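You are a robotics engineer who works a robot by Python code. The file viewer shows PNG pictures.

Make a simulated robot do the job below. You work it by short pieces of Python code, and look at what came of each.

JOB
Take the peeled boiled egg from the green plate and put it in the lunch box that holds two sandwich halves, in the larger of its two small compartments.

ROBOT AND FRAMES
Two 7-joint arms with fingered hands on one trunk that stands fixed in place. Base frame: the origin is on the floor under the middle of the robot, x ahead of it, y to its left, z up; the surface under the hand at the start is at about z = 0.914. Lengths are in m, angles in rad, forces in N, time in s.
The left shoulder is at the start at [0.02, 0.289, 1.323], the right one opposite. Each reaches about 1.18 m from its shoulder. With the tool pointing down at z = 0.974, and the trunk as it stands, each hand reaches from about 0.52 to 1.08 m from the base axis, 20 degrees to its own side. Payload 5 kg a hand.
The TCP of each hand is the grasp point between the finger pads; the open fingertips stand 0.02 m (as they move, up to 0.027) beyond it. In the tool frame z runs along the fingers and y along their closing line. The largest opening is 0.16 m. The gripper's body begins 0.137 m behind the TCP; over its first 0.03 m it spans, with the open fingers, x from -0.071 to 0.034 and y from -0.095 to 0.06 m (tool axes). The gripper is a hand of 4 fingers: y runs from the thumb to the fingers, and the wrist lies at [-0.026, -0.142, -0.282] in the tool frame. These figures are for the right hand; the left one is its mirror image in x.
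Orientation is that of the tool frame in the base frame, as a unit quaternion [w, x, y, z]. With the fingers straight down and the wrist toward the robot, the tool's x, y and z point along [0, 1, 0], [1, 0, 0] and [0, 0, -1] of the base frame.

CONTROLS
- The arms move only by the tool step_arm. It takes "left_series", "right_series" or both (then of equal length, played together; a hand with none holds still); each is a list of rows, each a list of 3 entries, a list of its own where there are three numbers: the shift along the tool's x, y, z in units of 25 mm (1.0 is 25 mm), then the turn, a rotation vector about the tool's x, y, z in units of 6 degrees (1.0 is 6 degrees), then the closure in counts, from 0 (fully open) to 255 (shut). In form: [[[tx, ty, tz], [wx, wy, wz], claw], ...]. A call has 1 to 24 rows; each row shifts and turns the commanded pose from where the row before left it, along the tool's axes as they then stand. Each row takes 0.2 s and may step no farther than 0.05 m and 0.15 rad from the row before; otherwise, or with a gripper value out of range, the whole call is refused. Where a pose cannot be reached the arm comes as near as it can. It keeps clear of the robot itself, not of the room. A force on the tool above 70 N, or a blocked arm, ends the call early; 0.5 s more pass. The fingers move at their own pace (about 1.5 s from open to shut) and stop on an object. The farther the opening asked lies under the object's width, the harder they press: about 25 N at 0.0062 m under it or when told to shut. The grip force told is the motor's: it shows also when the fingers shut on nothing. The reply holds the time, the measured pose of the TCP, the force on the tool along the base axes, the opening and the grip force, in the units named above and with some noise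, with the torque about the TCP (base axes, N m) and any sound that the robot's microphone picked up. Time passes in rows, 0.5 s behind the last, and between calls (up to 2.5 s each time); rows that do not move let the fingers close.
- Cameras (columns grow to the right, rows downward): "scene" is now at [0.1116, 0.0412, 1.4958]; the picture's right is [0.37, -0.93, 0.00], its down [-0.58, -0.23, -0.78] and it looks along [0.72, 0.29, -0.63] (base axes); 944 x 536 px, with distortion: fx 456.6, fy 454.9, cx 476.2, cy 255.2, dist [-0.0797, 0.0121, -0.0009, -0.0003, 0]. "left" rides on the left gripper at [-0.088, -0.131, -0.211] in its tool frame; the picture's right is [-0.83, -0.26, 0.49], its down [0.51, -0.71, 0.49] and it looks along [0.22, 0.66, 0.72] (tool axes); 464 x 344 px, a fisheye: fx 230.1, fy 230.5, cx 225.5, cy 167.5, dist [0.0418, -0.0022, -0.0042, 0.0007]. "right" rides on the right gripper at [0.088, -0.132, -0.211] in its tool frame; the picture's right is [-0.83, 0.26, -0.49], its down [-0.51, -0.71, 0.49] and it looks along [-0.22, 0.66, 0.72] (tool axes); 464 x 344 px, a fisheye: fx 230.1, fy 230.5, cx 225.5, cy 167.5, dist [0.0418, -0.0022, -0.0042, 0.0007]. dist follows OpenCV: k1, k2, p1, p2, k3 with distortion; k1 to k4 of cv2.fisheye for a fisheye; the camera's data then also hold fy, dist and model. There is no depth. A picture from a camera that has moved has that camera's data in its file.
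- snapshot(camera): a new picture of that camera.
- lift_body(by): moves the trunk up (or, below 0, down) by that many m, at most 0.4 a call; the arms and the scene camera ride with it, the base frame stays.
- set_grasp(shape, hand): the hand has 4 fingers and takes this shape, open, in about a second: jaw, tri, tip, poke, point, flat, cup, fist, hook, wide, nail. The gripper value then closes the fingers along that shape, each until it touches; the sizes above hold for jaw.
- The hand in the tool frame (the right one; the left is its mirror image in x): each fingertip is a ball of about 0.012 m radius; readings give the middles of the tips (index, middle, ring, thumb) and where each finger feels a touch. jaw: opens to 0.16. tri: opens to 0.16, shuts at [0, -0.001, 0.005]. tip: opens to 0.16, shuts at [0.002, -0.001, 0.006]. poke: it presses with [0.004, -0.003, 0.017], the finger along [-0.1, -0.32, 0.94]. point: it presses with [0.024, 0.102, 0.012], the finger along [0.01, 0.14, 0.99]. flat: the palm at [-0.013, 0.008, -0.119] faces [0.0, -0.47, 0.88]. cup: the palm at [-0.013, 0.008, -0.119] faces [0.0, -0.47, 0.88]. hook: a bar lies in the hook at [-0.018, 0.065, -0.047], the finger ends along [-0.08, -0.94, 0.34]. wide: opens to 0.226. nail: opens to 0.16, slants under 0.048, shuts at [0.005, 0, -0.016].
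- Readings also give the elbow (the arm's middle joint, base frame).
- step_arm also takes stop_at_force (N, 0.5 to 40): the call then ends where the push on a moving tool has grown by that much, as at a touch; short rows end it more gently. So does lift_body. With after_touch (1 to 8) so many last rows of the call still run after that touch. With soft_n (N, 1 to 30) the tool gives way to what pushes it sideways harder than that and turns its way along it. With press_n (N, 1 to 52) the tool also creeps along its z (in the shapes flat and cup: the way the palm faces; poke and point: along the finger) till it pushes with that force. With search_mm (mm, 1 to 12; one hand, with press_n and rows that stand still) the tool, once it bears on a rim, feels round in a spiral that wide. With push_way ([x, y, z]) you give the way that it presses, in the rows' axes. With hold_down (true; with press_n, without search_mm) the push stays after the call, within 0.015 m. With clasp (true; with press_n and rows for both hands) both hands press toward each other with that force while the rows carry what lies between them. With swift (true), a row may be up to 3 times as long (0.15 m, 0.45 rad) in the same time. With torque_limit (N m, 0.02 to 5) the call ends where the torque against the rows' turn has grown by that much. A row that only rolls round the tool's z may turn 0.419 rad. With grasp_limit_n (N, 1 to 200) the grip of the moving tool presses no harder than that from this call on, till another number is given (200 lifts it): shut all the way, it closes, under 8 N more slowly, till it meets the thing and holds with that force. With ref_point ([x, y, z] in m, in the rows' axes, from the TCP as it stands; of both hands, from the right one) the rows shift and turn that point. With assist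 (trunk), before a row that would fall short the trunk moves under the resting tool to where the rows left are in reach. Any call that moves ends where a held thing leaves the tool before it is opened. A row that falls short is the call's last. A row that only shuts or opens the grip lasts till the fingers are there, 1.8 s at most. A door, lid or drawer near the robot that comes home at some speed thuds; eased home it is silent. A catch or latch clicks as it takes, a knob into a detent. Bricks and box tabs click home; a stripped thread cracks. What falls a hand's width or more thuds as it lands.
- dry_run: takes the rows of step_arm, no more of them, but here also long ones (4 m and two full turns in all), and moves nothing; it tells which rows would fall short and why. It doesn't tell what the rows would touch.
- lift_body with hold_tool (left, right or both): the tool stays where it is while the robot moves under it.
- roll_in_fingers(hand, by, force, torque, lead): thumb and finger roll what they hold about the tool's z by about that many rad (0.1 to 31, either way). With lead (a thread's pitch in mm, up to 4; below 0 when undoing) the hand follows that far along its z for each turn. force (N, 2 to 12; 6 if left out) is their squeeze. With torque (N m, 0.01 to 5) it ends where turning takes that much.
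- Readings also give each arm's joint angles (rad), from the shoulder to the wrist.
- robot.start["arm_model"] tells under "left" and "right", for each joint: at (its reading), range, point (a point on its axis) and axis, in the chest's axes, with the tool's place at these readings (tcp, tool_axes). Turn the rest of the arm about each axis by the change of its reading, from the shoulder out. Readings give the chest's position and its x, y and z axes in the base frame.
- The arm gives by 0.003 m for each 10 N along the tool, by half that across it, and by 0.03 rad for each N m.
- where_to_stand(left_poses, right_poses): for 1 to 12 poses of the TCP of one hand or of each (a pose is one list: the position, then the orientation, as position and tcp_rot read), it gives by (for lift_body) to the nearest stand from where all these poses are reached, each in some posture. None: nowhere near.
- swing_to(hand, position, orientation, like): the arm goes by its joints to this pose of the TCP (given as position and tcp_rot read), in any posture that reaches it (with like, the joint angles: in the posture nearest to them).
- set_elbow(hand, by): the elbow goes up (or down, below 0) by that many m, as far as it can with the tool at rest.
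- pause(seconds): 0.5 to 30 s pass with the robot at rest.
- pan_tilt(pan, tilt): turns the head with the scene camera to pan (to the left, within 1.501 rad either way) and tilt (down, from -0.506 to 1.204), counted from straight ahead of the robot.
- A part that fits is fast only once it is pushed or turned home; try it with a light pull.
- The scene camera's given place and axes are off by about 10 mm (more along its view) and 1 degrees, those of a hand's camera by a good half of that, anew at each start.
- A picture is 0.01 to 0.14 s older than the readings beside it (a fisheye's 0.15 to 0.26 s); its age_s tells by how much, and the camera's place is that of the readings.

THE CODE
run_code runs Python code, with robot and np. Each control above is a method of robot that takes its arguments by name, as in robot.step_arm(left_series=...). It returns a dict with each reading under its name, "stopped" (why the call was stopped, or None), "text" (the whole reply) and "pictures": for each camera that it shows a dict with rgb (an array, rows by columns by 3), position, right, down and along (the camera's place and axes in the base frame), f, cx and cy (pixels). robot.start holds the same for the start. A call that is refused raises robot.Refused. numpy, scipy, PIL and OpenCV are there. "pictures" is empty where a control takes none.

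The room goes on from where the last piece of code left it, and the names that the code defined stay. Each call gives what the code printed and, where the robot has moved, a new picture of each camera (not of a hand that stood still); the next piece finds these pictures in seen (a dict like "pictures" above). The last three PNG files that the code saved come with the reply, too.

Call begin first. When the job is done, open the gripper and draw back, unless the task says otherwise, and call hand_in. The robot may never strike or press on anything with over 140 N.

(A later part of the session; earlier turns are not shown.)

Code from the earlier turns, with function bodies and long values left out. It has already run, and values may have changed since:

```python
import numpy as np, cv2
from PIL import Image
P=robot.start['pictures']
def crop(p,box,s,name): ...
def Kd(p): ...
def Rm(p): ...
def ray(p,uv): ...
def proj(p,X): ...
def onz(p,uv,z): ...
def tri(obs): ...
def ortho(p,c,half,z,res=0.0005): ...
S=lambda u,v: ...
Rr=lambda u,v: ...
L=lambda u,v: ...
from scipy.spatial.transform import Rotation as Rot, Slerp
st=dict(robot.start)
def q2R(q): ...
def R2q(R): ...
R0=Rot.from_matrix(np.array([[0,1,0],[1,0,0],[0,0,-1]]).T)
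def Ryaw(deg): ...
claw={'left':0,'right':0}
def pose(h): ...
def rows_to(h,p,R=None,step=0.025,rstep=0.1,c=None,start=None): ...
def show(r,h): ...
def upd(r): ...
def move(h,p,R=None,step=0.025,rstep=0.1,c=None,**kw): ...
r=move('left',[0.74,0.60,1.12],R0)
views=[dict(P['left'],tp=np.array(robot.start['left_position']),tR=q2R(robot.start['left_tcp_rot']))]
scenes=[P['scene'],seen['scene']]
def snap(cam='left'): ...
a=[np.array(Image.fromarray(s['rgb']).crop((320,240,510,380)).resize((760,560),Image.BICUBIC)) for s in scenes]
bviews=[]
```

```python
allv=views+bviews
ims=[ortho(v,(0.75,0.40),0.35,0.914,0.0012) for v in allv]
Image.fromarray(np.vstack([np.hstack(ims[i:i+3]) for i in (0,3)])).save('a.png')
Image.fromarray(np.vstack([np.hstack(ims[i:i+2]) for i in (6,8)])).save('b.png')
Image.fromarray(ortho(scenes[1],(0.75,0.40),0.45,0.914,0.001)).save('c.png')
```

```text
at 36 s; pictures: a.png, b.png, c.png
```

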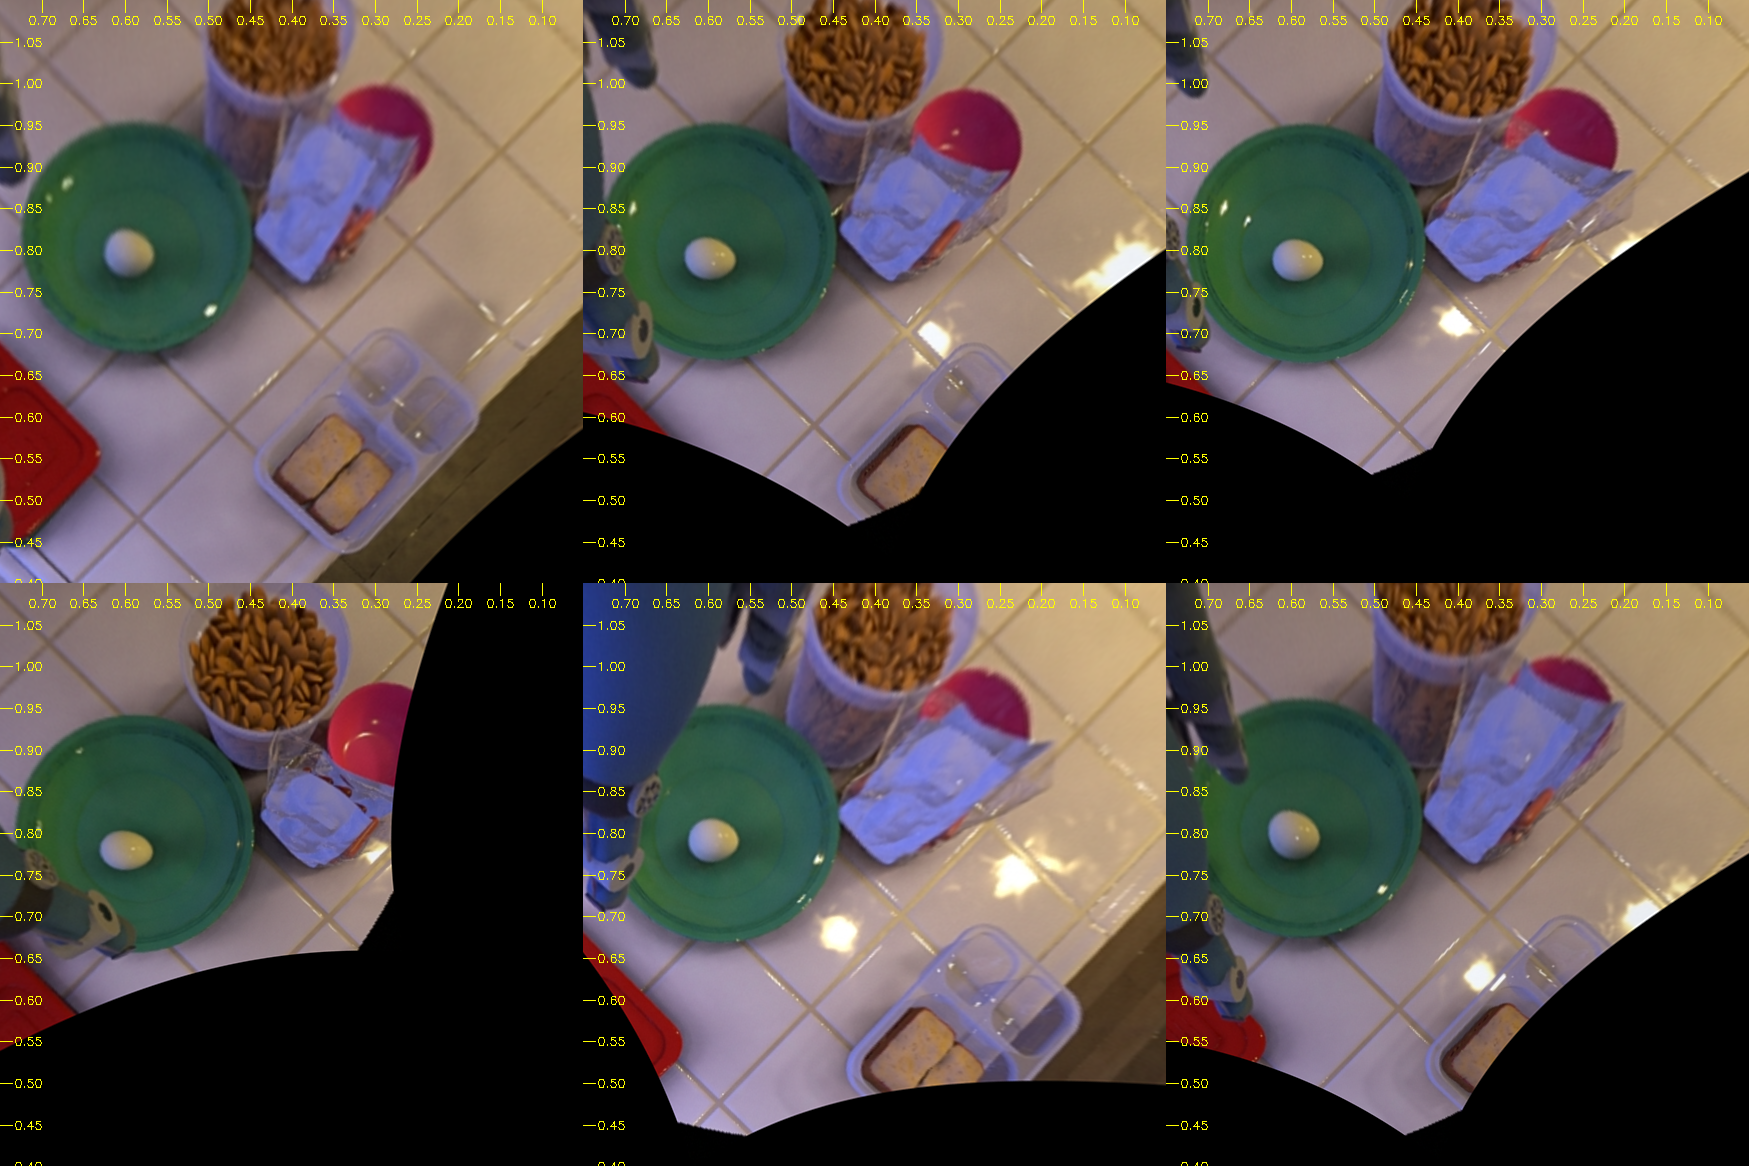

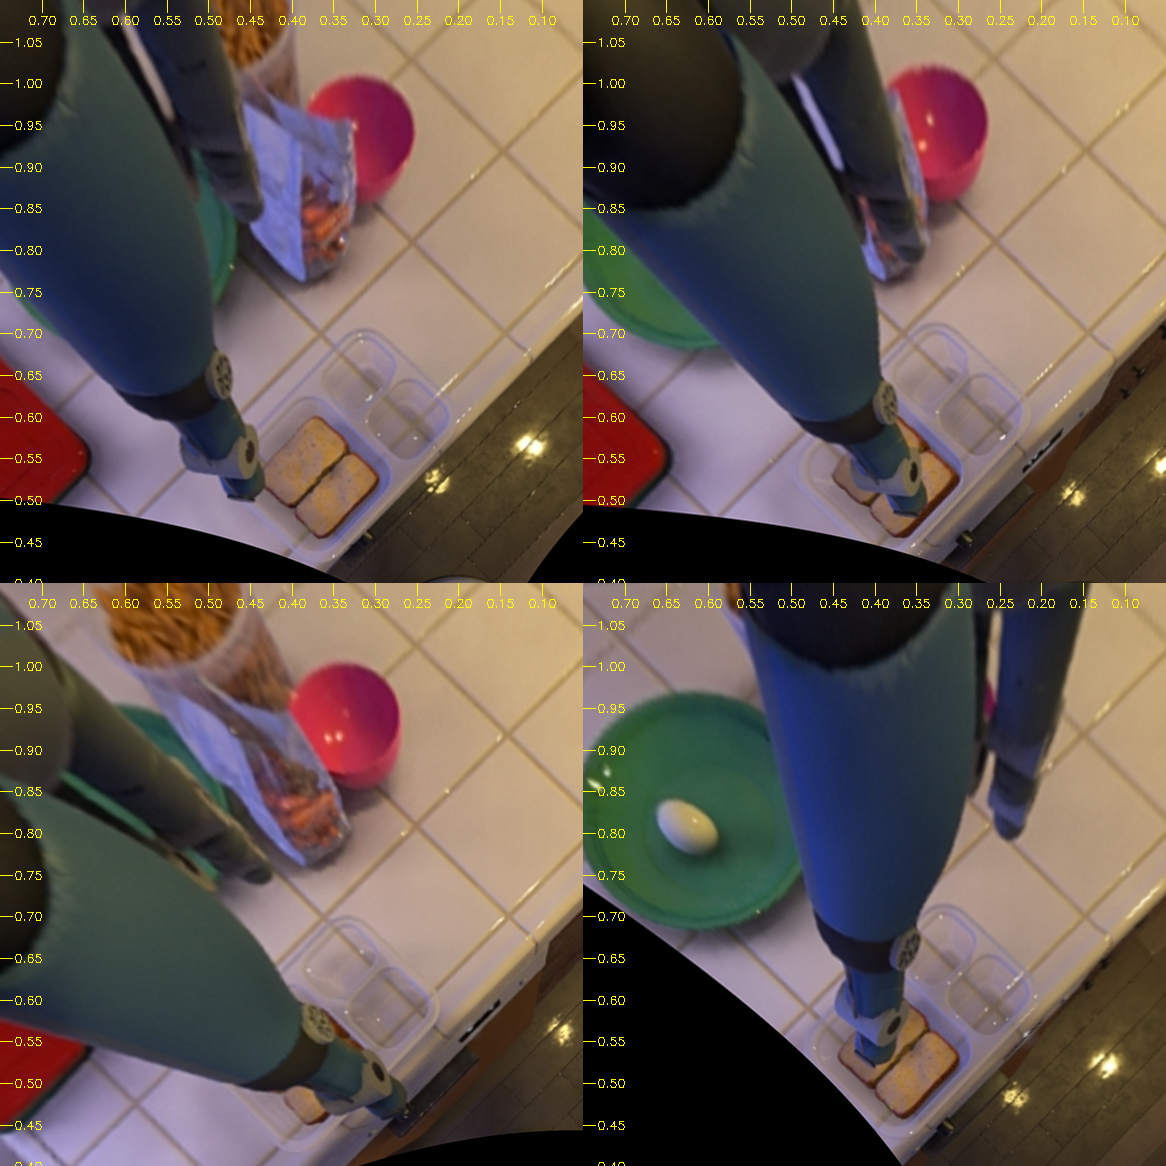

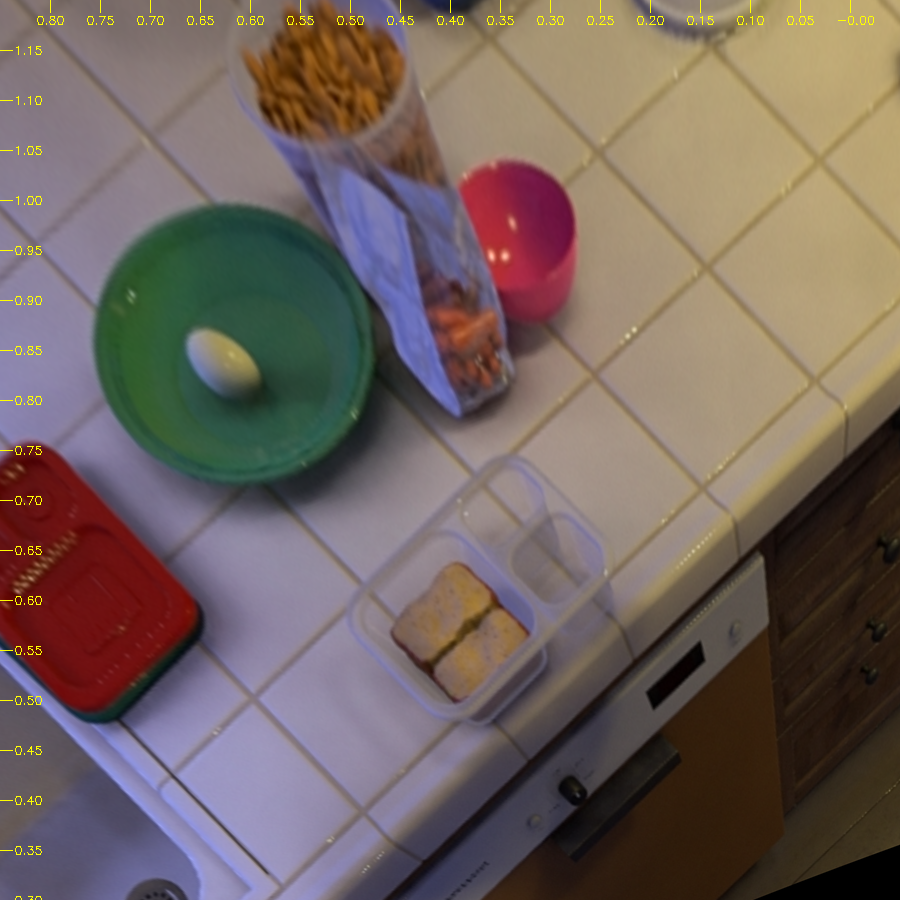

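```python
from scipy.optimize import least_squares
from scipy import ndimage as ndi
def grid(g,i,j):
    a=g[2];u=np.array([np.cos(a),np.sin(a)]);w=np.array([-np.sin(a),np.cos(a)])
    return np.r_[np.array(g[:2])+g[3]*i*u+g[4]*j*w,g[5]]
g0=[0.70,0.365,np.radians(-45),0.156,0.156,0.914]
def detect(v,X,a=np.radians(-45)):
    res=0.001;n=81;ii,jj=np.mgrid[0:n,0:n]-40
    u=np.array([np.cos(a),np.sin(a),0]);w=np.array([-np.sin(a),np.cos(a),0])
    Q=X+res*(ii.ravel()[:,None]*u+jj.ravel()[:,None]*w)
    uv=proj(v,Q).astype(np.float32).reshape(n,n,2)
    H,W=v['rgb'].shape[:2]
    if uv[15:-15,15:-15].min()<1 or uv[15:-15,15:-15,0].max()>W-2 or uv[15:-15,15:-15,1].max()>H-2: return None
    im=cv2.remap(v['rgb'][...,2].astype(np.float32),uv[...,0],uv[...,1],cv2.INTER_CUBIC,borderMode=cv2.BORDER_REPLICATE)
    t=np.mgrid[-16:17,-16:17]; T=-np.maximum(np.exp(-t[0]**2/8),np.exp(-t[1]**2/8)).astype(np.float32)
    m=cv2.matchTemplate(im,T,cv2.TM_CCOEFF_NORMED); k=np.unravel_index(m.argmax(),m.shape)
    if m.max()<0.72 or min(k)==0 or max(k)==m.shape[0]-1: return None
    d=[0.5*(m[k[0]-1,k[1]]-m[k[0]+1,k[1]])/(m[k[0]-1,k[1]]-2*m[k]+m[k[0]+1,k[1]]),0.5*(m[k[0],k[1]-1]-m[k[0],k[1]+1])/(m[k[0],k[1]-1]-2*m[k]+m[k[0],k[1]+1])]
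    return proj(v,X+res*((k[0]+d[0]-24)*u+(k[1]+d[1]-24)*w))[0]
obs=[]
for n,v in enumerate(allv):
    c=0
    for i in range(-3,5):
        for j in range(-1,4):
            d=detect(v,grid(g0,i,j))
            if d is not None: obs.append((n,i,j,d));c+=1
    print(n,c,end='; ')
def corr(v,m):
    R=Rm(v); U,_,Vt=np.linalg.svd(R); R=U@Vt
    R2=R@Rot.from_rotvec(m[:3]).as_matrix()
    return dict(v,position=np.array(v['position'])+R@np.array(m[3:6]),right=R2[:,0],down=R2[:,1],along=R2[:,2])
def eggmask(v,X=(0.778,0.592,0.943)):
    c=proj(v,X)[0]; s=6; h=26
    M=np.array([[1/s,0,c[0]-h],[0,1/s,c[1]-h]]); im=cv2.warpAffine(v['rgb'],M,(2*h*s,2*h*s),flags=cv2.INTER_CUBIC|cv2.WARP_INVERSE_MAP)
    r=im[...,0].astype(float); m=(r>62).astype(np.uint8)
    lab,_=ndi.label(m); m=(lab==lab[h*s,h*s]).astype(np.uint8)
    ct=max(cv2.findContours(m,cv2.RETR_EXTERNAL,cv2.CHAIN_APPROX_NONE)[0],key=len)
    im=im.copy();cv2.drawContours(im,[ct],-1,(255,0,0),1)
    return ct[:,0]/s+c-h,im
E={n:eggmask(allv[n]) for n in [0,1,2,3,4,5,9]}
Image.fromarray(np.hstack([E[n][1] for n in E])).save('a.png')
ec={n:np.array(cv2.fitEllipse(E[n][0].astype(np.float32))[0]) for n in E}
def resid(x):
    m=x[:6];g=x[6:12];e=x[12:15];cv=[corr(v,m) for v in allv]
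    r=[proj(cv[n],grid(g,i,j))[0]-d for n,i,j,d in obs]+[proj(cv[n],e)[0]-ec[n] for n in ec]
    return np.r_[np.concatenate(r),m[:3]/0.01*0.5,m[3:]/0.005*0.5,(g[5]-0.914)/0.002*0.5]
sol=least_squares(resid,np.r_[np.zeros(6),g0,0.78,0.59,0.945],loss='soft_l1',f_scale=0.7,x_scale=0.01)
print(sol.x.round(4),np.sqrt(np.mean(sol.fun**2)),np.median(abs(sol.fun)))
print(np.sqrt(np.diag(np.linalg.inv(sol.jac.T@sol.jac))).round(4)*0.5)
ML=sol.x[:6];G=sol.x[6:12];egg=sol.x[12:]
```

```text
0 12; 1 10; 2 9; 3 7; 4 9; 5 9; 6 11; 7 10; 8 13; 9 9; [ 1.390e-02  4.200e-03 -2.000e-04 -1.300e-03 -1.000e-04  6.100e-03
  7.063e-01  3.637e-01 -7.872e-01  1.561e-01  1.560e-01  9.149e-01
  7.833e-01  5.899e-01  9.430e-01] 0.40488944436259483 0.25275669294794056
[0.00105 0.00105 0.00075 0.0012  0.0012  0.00155 0.00045 0.0005  0.00095
 0.00015 0.00015 0.00205 0.0009  0.0007  0.0025 ]
at 36 s; pictures: none, as the robot has not moved
```

```python
cvs=[corr(v,ML) for v in allv]
def eggpts(x,n=40):
    c=x[:3];a,b,k,yaw,pit=x[3:8]
    th,ph=np.meshgrid(np.linspace(0,np.pi,n),np.linspace(0,2*np.pi,n))
    s=np.cos(th);r=b*np.sin(th)*(1-k*s)
    Q=np.c_[(a*s).ravel(),(r*np.cos(ph)).ravel(),(r*np.sin(ph)).ravel()]
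    return c+Rot.from_euler('ZY',[yaw,pit]).apply(Q)
D=np.array([[np.cos(t),np.sin(t)] for t in np.linspace(0,2*np.pi,32,endpoint=False)])
def r2(x):
    Q=eggpts(x,60); r=[]
    for n in E:
        d=(proj(cvs[n],Q)@D.T).max(0)-(E[n][0]@D.T).max(0); r.append(d)
    return np.concatenate(r)
s2=least_squares(r2,np.r_[egg,0.026,0.02,0.1,-np.pi/2,0],loss='soft_l1',f_scale=0.5,x_scale=[.01]*5+[.3]*3)
print(s2.x.round(4),np.degrees(s2.x[6:]),np.sqrt(np.mean(s2.fun**2)))
Image.fromarray(np.hstack([E[n][1] for n in E])).save('egg_masks.png')
def enh(im):
    g=im.astype(np.float32); return np.clip((g-cv2.GaussianBlur(g,(0,0),25))*4+128,0,255).astype(np.uint8)
Image.fromarray(np.vstack([np.hstack([enh(ortho(cvs[n],(0.60,0.28),0.09,z,0.0004)) for n in (6,7,8,9)]) for z in (0.962,0.972)])).save('rim.png')
```

```text
[ 0.7832  0.5893  0.9428  0.0282  0.0212  0.0909 -1.6073  0.0621] [-92.09355955   3.55745099] 0.5266738643747528
at 36 s; pictures: rim.png
```

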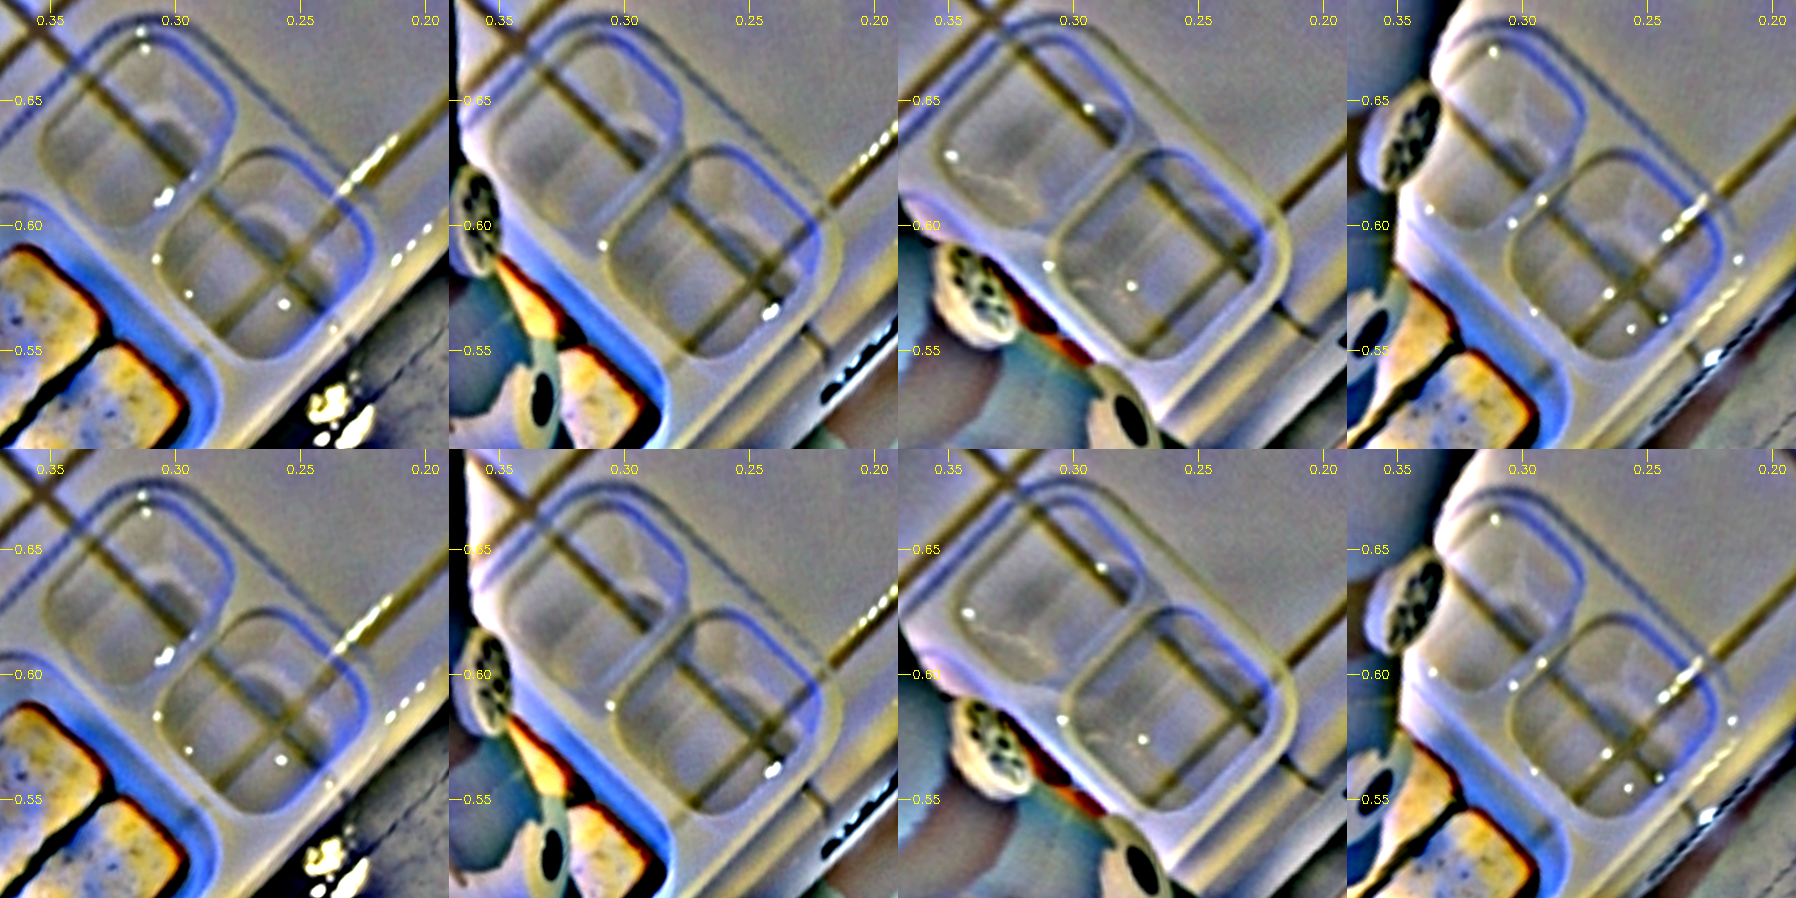

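```python
move('left',(0.588,0.30,1.10),Ryaw(0))
def grip(c,n=1,**kw):
    claw['left']=int(c); r=upd(robot.step_arm(left_series=[[[0,0,0],[0,0,0],int(c)]]*n,**kw))
    t=np.array(r['left_fingertips']); print(c,'gap',r['left_finger_gap'],'F',r['left_finger_force'],'idx',t[0],'th',t[3],'mid',((t[0]+t[3])/2).round(4),r['stopped']); return r
for c in (130,150,170,186): r=grip(c,2)
print(r['text'])
s=snap('scene'); l=snap('left')
crop(s,(300,90,540,370),4,'hand_s.png'); crop(l,(130,100,330,300),4,'hand_l.png')
```

```text
left t 38.0 stopped None p [0.5878, 0.3008, 1.1005] q [0.003, 0.706, 0.708, 0.001] F [0.5, -0.1, -0.5] gap 0.1542 grip 0.1
130 gap 0.0756 F 0.1 idx [-0.0004  0.0508  0.006 ] th [-0.0001 -0.0532  0.0046] mid [-0.0002 -0.0012  0.0053] None
150 gap 0.0644 F 0.0 idx [-0.0002  0.0453  0.0065] th [-0.0003 -0.0459  0.0039] mid [-0.0002 -0.0003  0.0052] None
170 gap 0.0511 F 0.0 idx [-0.0005  0.0386  0.0075] th [ 0.0004 -0.0411  0.0054] mid [-0.     -0.0012  0.0064] None
186 gap 0.0432 F 0.0 idx [-0.0004  0.033   0.0058] th [-0.0003 -0.0348  0.0042] mid [-0.0004 -0.0009  0.005 ] None
time: 44.1
left_position: [0.5879, 0.3007, 1.1005]
left_tcp_rot: [0.003, 0.707, 0.707, 0.001]
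left_contact_force: [-0.2, -0.3, 0.1]
left_mean force: [0.23, 0.01, 0.1]
left_moment: [0.01, 0.03, 0.04]
left_finger_gap: 0.0432
left_finger_force: 0.0
left_shape: tip
left_fingertips: [[-0.0004, 0.033, 0.0058], [0.0149, -0.0067, -0.0742], [0.0447, -0.0117, -0.0867], [-0.0003, -0.0348, 0.0042]]
left_joint angles: [2.775, 0.436, 0.148, 2.286, 1.096, 0.396, -1.361]
left_elbow: [0.1992, 0.4759, 1.694]
right_position: [0.6182, -0.0537, 1.1713]
right_tcp_rot: [0.0, 0.707, 0.708, -0.001]
right_contact_force: [-0.5, -0.3, -0.4]
right_mean force: [0.06, -0.23, 0.09]
right_moment: [0.0, -0.01, -0.01]
right_finger_gap: 0.1596
right_finger_force: 0.0
right_shape: jaw
right_fingertips: [[0.0109, 0.0914, 0.0051], [-0.0184, 0.092, 0.0058], [-0.0482, 0.093, -0.0004], [-0.0003, -0.0933, 0.0021]]
right_joint angles: [2.374, 0.405, 0.993, 2.039, 1.461, 1.049, -1.522]
right_elbow: [0.3247, -0.4398, 1.6137]
left joints allow a turn about the tool's z of: [3.84, -5.934]
trunk travel left (down, up): [-0.325, 0.365]
chest position: [0.0089, 0.0021, 1.3225]
chest axes: [[1.0, 0.0, -0.0065], [0.0, 1.0, -0.0012], [0.0065, 0.0012, 1.0]]
head pan, tilt: [0.377, 0.67]
at 44 s; pictures: scene, left, hand_s.png, hand_l.png
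```

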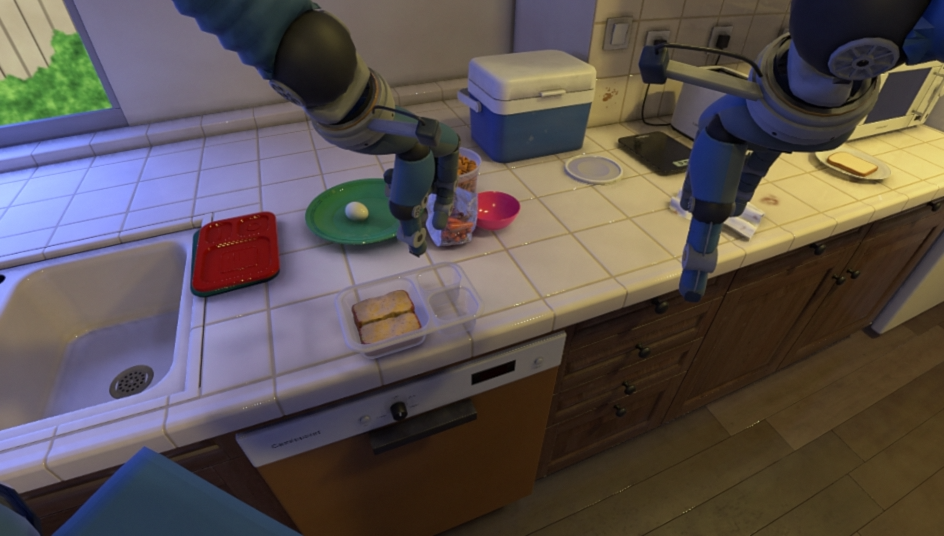

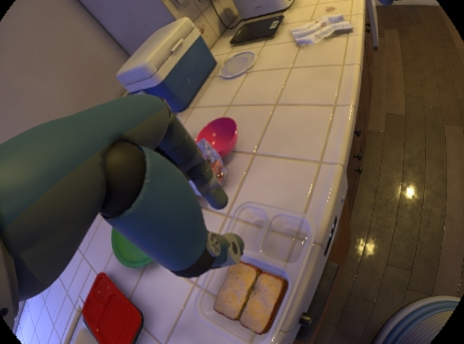

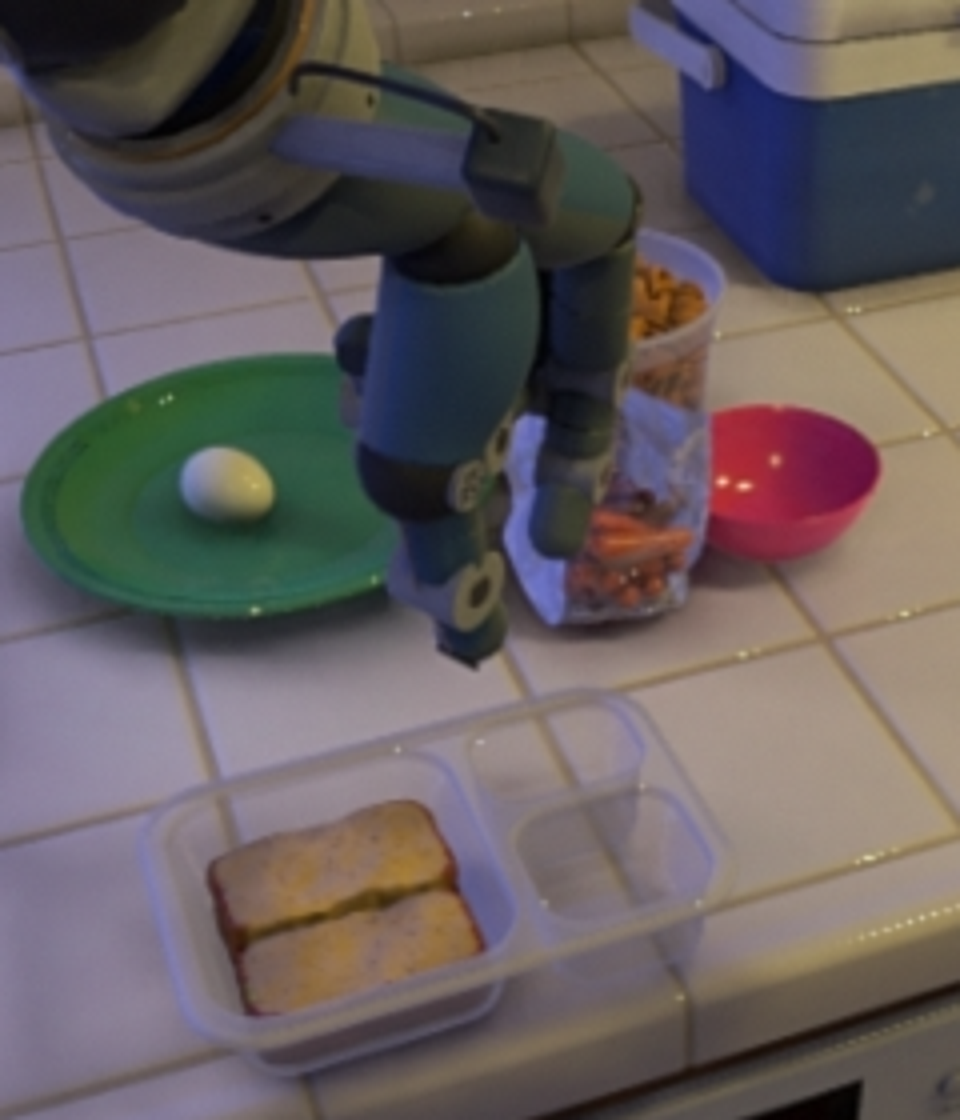

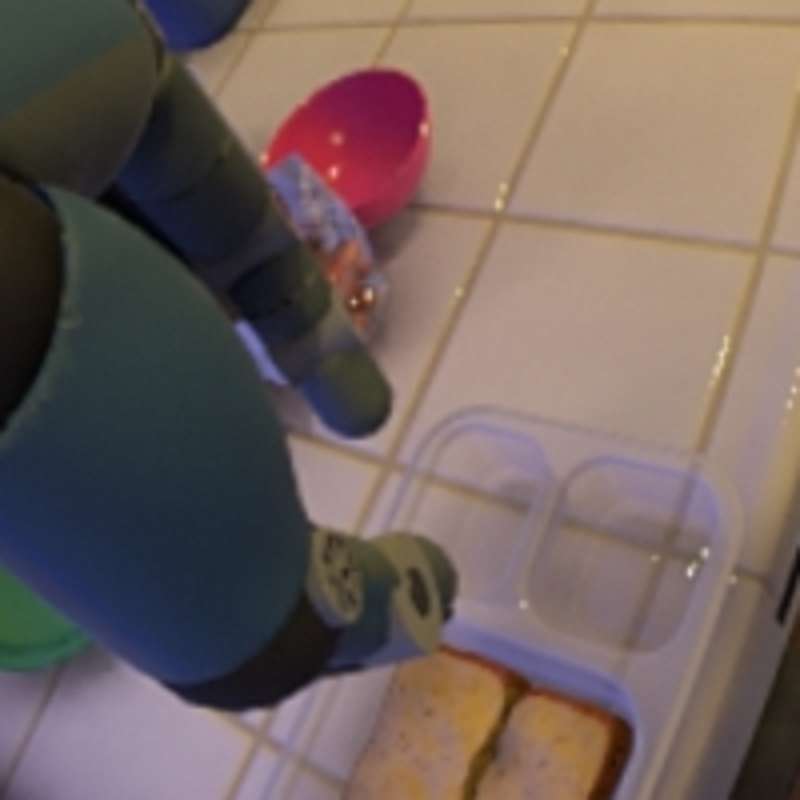

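```python
def overlay(v,name,pts=None,m=None,half=70,s=6,center=None):
    c=corr(v,ML if m is None else m); t=np.array(v.get('tips',st['left_fingertips']))
    W=v['tp']+v['tR'].apply(t[[0,3]]); ctr=proj(c,W.mean(0) if center is None else center)[0]; o=np.round(ctr-half)
    im=cv2.warpAffine(v['rgb'],np.array([[1/s,0,o[0]],[0,1/s,o[1]]]),(2*half*s,2*half*s),flags=cv2.INTER_CUBIC|cv2.WARP_INVERSE_MAP)
    im=(255*(im/255.)**0.75).astype(np.uint8)
    rs=np.random.RandomState(0).randn(1500,3); rs/=np.linalg.norm(rs,axis=1)[:,None]
    for Q,col in [(w+0.012*rs,(255,255,0)) for w in W]+[(q,(255,0,0)) for q in (pts or [])]:
        h=cv2.convexHull(((proj(c,Q)-o)*s).astype(np.int32)); cv2.polylines(im,[h],True,col,1)
    if name: Image.fromarray(im).save(name)
    return im
i1=overlay(l,None)
grip(130,2)
move('left',(0.62,0.52,1.13),Ryaw(0))
move('left',(0.784,0.591,1.08),Ryaw(-2))
move('left',(0.784,0.591,1.00),Ryaw(-2),step=0.015)
robot.pause(seconds=0.6); l2=snap()
Image.fromarray(np.hstack([i1,overlay(l2,None,[eggpts(s2.x)])])).save('ov.png')
print(st['left_joint angles'],st['left_elbow'])
```

```text
130 gap 0.0738 F 0.1 idx [-0.0002  0.0508  0.0065] th [ 0.0004 -0.0532  0.0041] mid [ 0.0001 -0.0012  0.0053] None
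left t 52.2 stopped None p [0.6182, 0.5197, 1.1311] q [-0.001, 0.707, 0.707, 0.0] F [-0.1, 0.5, -0.4] gap 0.0738 grip 0.0
left t 54.4 stopped None p [0.7842, 0.5908, 1.0805] q [-0.003, 0.719, 0.695, -0.002] F [0.0, 0.2, 0.6] gap 0.0738 grip 0.1
left t 56.4 stopped None p [0.7861, 0.5898, 1.0] q [0.003, 0.718, 0.696, 0.003] F [-0.2, -0.3, 0.5] gap 0.0738 grip 0.0
[2.253, 0.374, -0.332, 1.428, 1.121, -0.379, -1.501] [0.3589, 0.4623, 1.5603]
at 57 s; pictures: scene, left, ov.png
```

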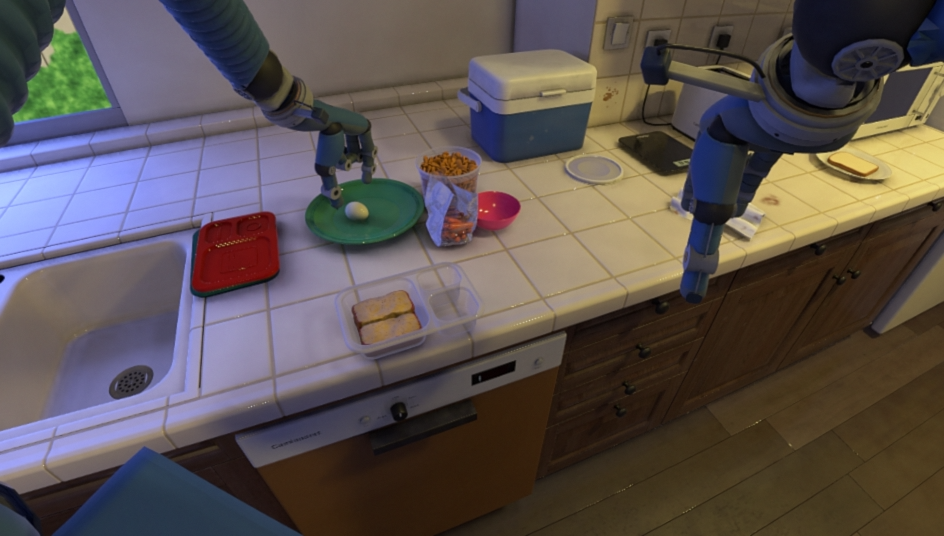

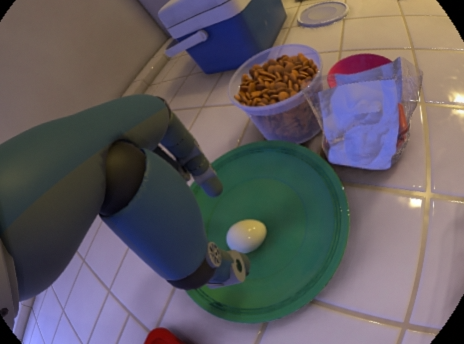

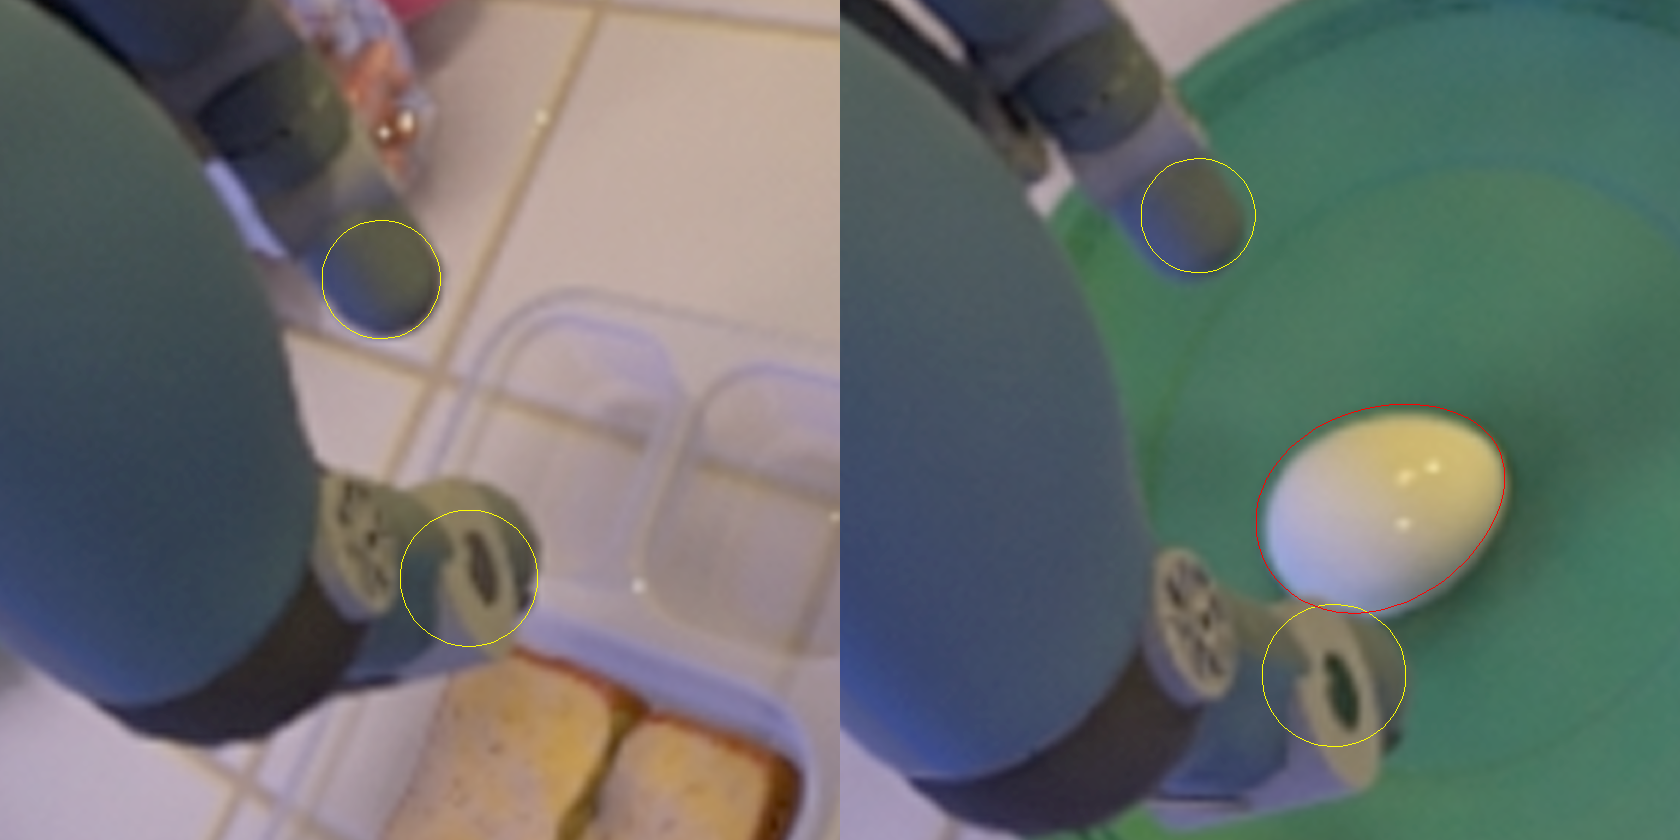

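```python
grip(150,2)
move('left',(0.7835,0.591,0.965),Ryaw(-2),step=0.008,stop_at_force=4)
r=move('left',(0.7835,0.591,0.947),Ryaw(-2),step=0.004,stop_at_force=3)
upd(robot.pause(seconds=0.6)); print(st['text']); l3=snap(); s3=snap('scene')
overlay(l3,'ov.png',[eggpts(s2.x)]); crop(s3,(300,140,430,260),7,'sc.png')
```

```text
150 gap 0.064 F 0.0 idx [-0.0007  0.0448  0.0054] th [ 0.0001 -0.046   0.0039] mid [-0.0003 -0.0006  0.0046] None
left t 60.2 stopped None p [0.783, 0.5914, 0.9639] q [0.001, 0.719, 0.695, 0.0] F [-0.4, -0.3, 0.4] gap 0.0637 grip 0.2
left t 61.8 stopped None p [0.784, 0.5917, 0.9481] q [-0.004, 0.719, 0.695, 0.001] F [0.4, -0.3, -0.4] gap 0.0637 grip 0.1
time: 62.4
left_position: [0.7841, 0.5917, 0.9482]
left_tcp_rot: [-0.003, 0.719, 0.695, 0.001]
left_contact_force: [-0.3, 0.6, 0.1]
left_mean force: [0.28, 0.28, -0.04]
left_moment: [-0.02, 0.02, 0.02]
left_finger_gap: 0.0637
left_finger_force: 0.1
left_shape: tip
left_fingertips: [[0.0002, 0.0449, 0.0061], [0.0162, -0.0057, -0.0749], [0.0447, -0.0117, -0.0867], [0.0001, -0.046, 0.0039]]
left_joint angles: [2.178, 0.422, -0.267, 1.403, 1.161, -0.325, -1.587]
left_elbow: [0.3725, 0.4794, 1.527]
right_position: [0.6183, -0.0536, 1.1713]
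right_tcp_rot: [0.0, 0.707, 0.708, -0.001]
right_contact_force: [0.5, 0.6, 0.0]
right_mean force: [0.07, -0.08, -0.04]
right_moment: [0.02, 0.06, -0.03]
right_finger_gap: 0.1596
right_finger_force: 0.0
right_shape: jaw
right_fingertips: [[0.0109, 0.0914, 0.0051], [-0.0184, 0.092, 0.0058], [-0.0482, 0.093, -0.0004], [-0.0003, -0.0933, 0.0021]]
right_joint angles: [2.379, 0.41, 0.993, 2.044, 1.461, 1.049, -1.518]
right_elbow: [0.3252, -0.441, 1.6168]
trunk travel left (down, up): [-0.325, 0.365]
chest position: [0.0107, 0.0033, 1.3223]
chest axes: [[1.0, 0.0, -0.0079], [0.0, 1.0, -0.0024], [0.0079, 0.0024, 1.0]]
head pan, tilt: [0.377, 0.67]
at 62 s; pictures: scene, left, ov.png, sc.png
```

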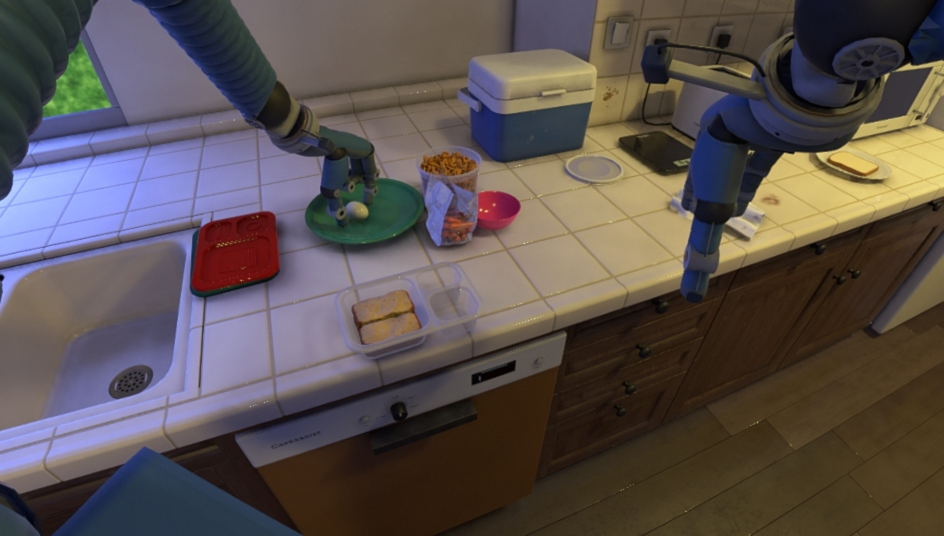

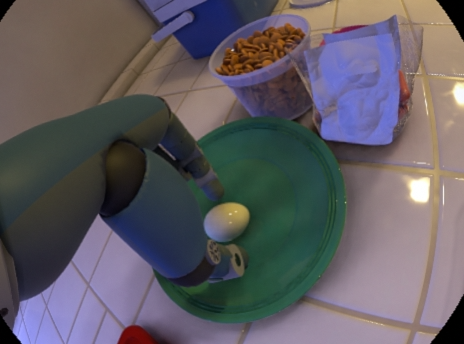

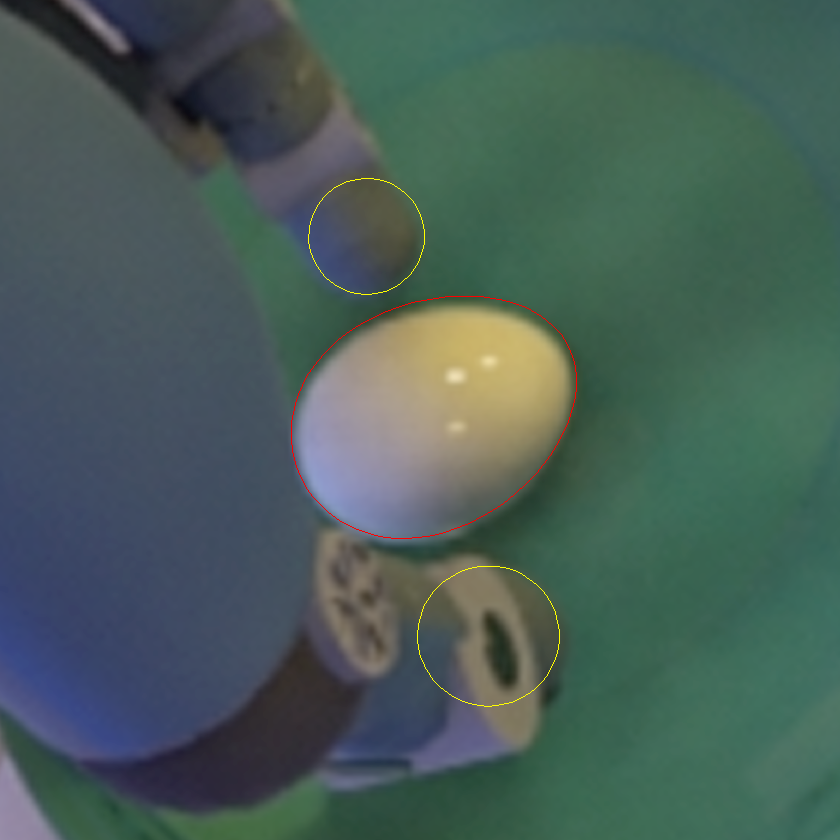

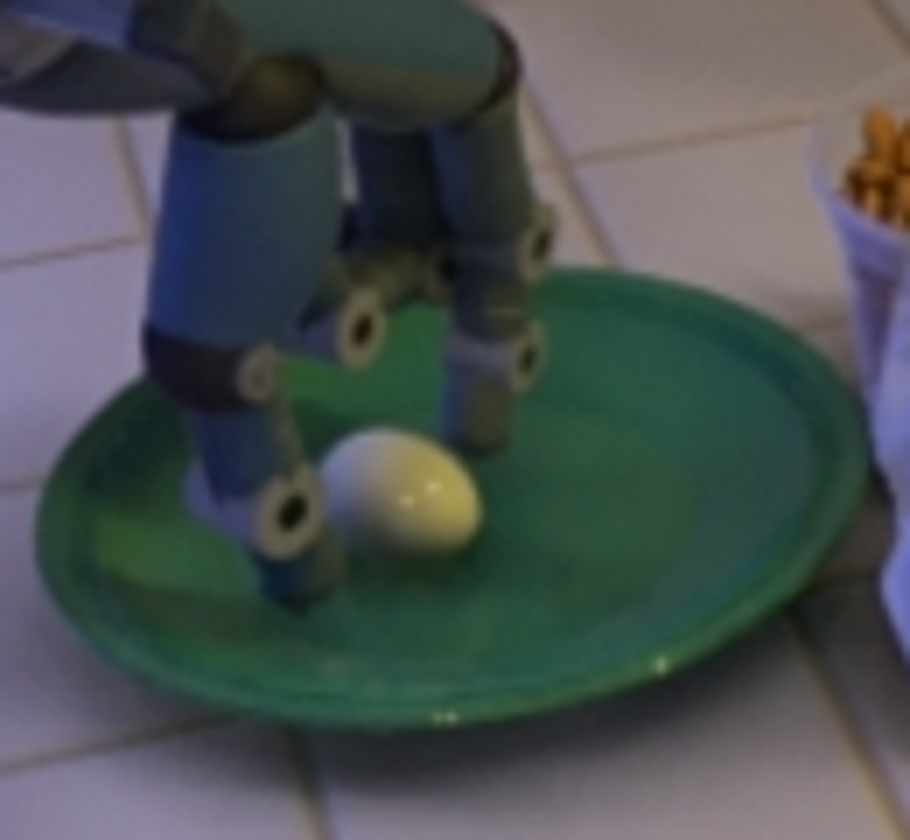

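```python
r=upd(robot.step_arm(left_series=[[[-0.0005/0.025,-0.0003/0.025,0.0015/0.025],[0,0,0],150]],grasp_limit_n=3)); show(r,'left')
r=grip(255,4,grasp_limit_n=3)
upd(robot.pause(seconds=1.0)); print(st['text']); l4=snap(); s4=snap('scene')
overlay(l4,'ov.png',[eggpts(s2.x)]); crop(s4,(300,140,430,260),7,'sc.png')
```

```text
left t 62.9 stopped None p [0.7834, 0.592, 0.9459] q [-0.004, 0.719, 0.695, 0.001] F [0.2, 0.2, -0.1] gap 0.0637 grip 0.0
255 gap 0.0254 F 3.0 idx [-0.0033  0.0251  0.0066] th [ 0.0002 -0.0302  0.0057] mid [-0.0016 -0.0026  0.0062] None
time: 66.4
left_position: [0.7835, 0.5921, 0.9462]
left_tcp_rot: [-0.003, 0.719, 0.695, 0.001]
left_contact_force: [0.1, -0.4, 1.2]
left_mean force: [0.3, -0.1, 0.97]
left_moment: [-0.01, -0.05, -0.01]
left_finger_gap: 0.0249
left_finger_force: 2.9
left_shape: tip
left_fingertips: [[-0.0033, 0.0251, 0.0066], [0.0146, -0.0058, -0.0828], [0.0447, -0.0102, -0.0951], [0.0013, -0.0288, 0.0044]]
left_joint angles: [2.178, 0.424, -0.264, 1.403, 1.161, -0.323, -1.588]
left_elbow: [0.3703, 0.4787, 1.5245]
right_position: [0.6182, -0.0536, 1.1713]
right_tcp_rot: [0.0, 0.707, 0.708, -0.001]
right_contact_force: [0.5, -0.2, -0.4]
right_mean force: [0.29, 0.08, 0.22]
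right_moment: [0.0, -0.03, -0.03]
right_finger_gap: 0.1596
right_finger_force: 0.0
right_shape: jaw
right_fingertips: [[0.0109, 0.0914, 0.0051], [-0.0184, 0.092, 0.0058], [-0.0482, 0.093, -0.0004], [-0.0003, -0.0933, 0.0021]]
right_joint angles: [2.377, 0.41, 0.993, 2.044, 1.461, 1.049, -1.518]
right_elbow: [0.3276, -0.4414, 1.6144]
trunk travel left (down, up): [-0.325, 0.365]
chest position: [0.0106, 0.0032, 1.3223]
chest axes: [[1.0, 0.0, -0.0079], [0.0, 1.0, -0.0023], [0.0079, 0.0023, 1.0]]
head pan, tilt: [0.377, 0.67]
at 66 s; pictures: scene, left, ov.png, sc.png
```

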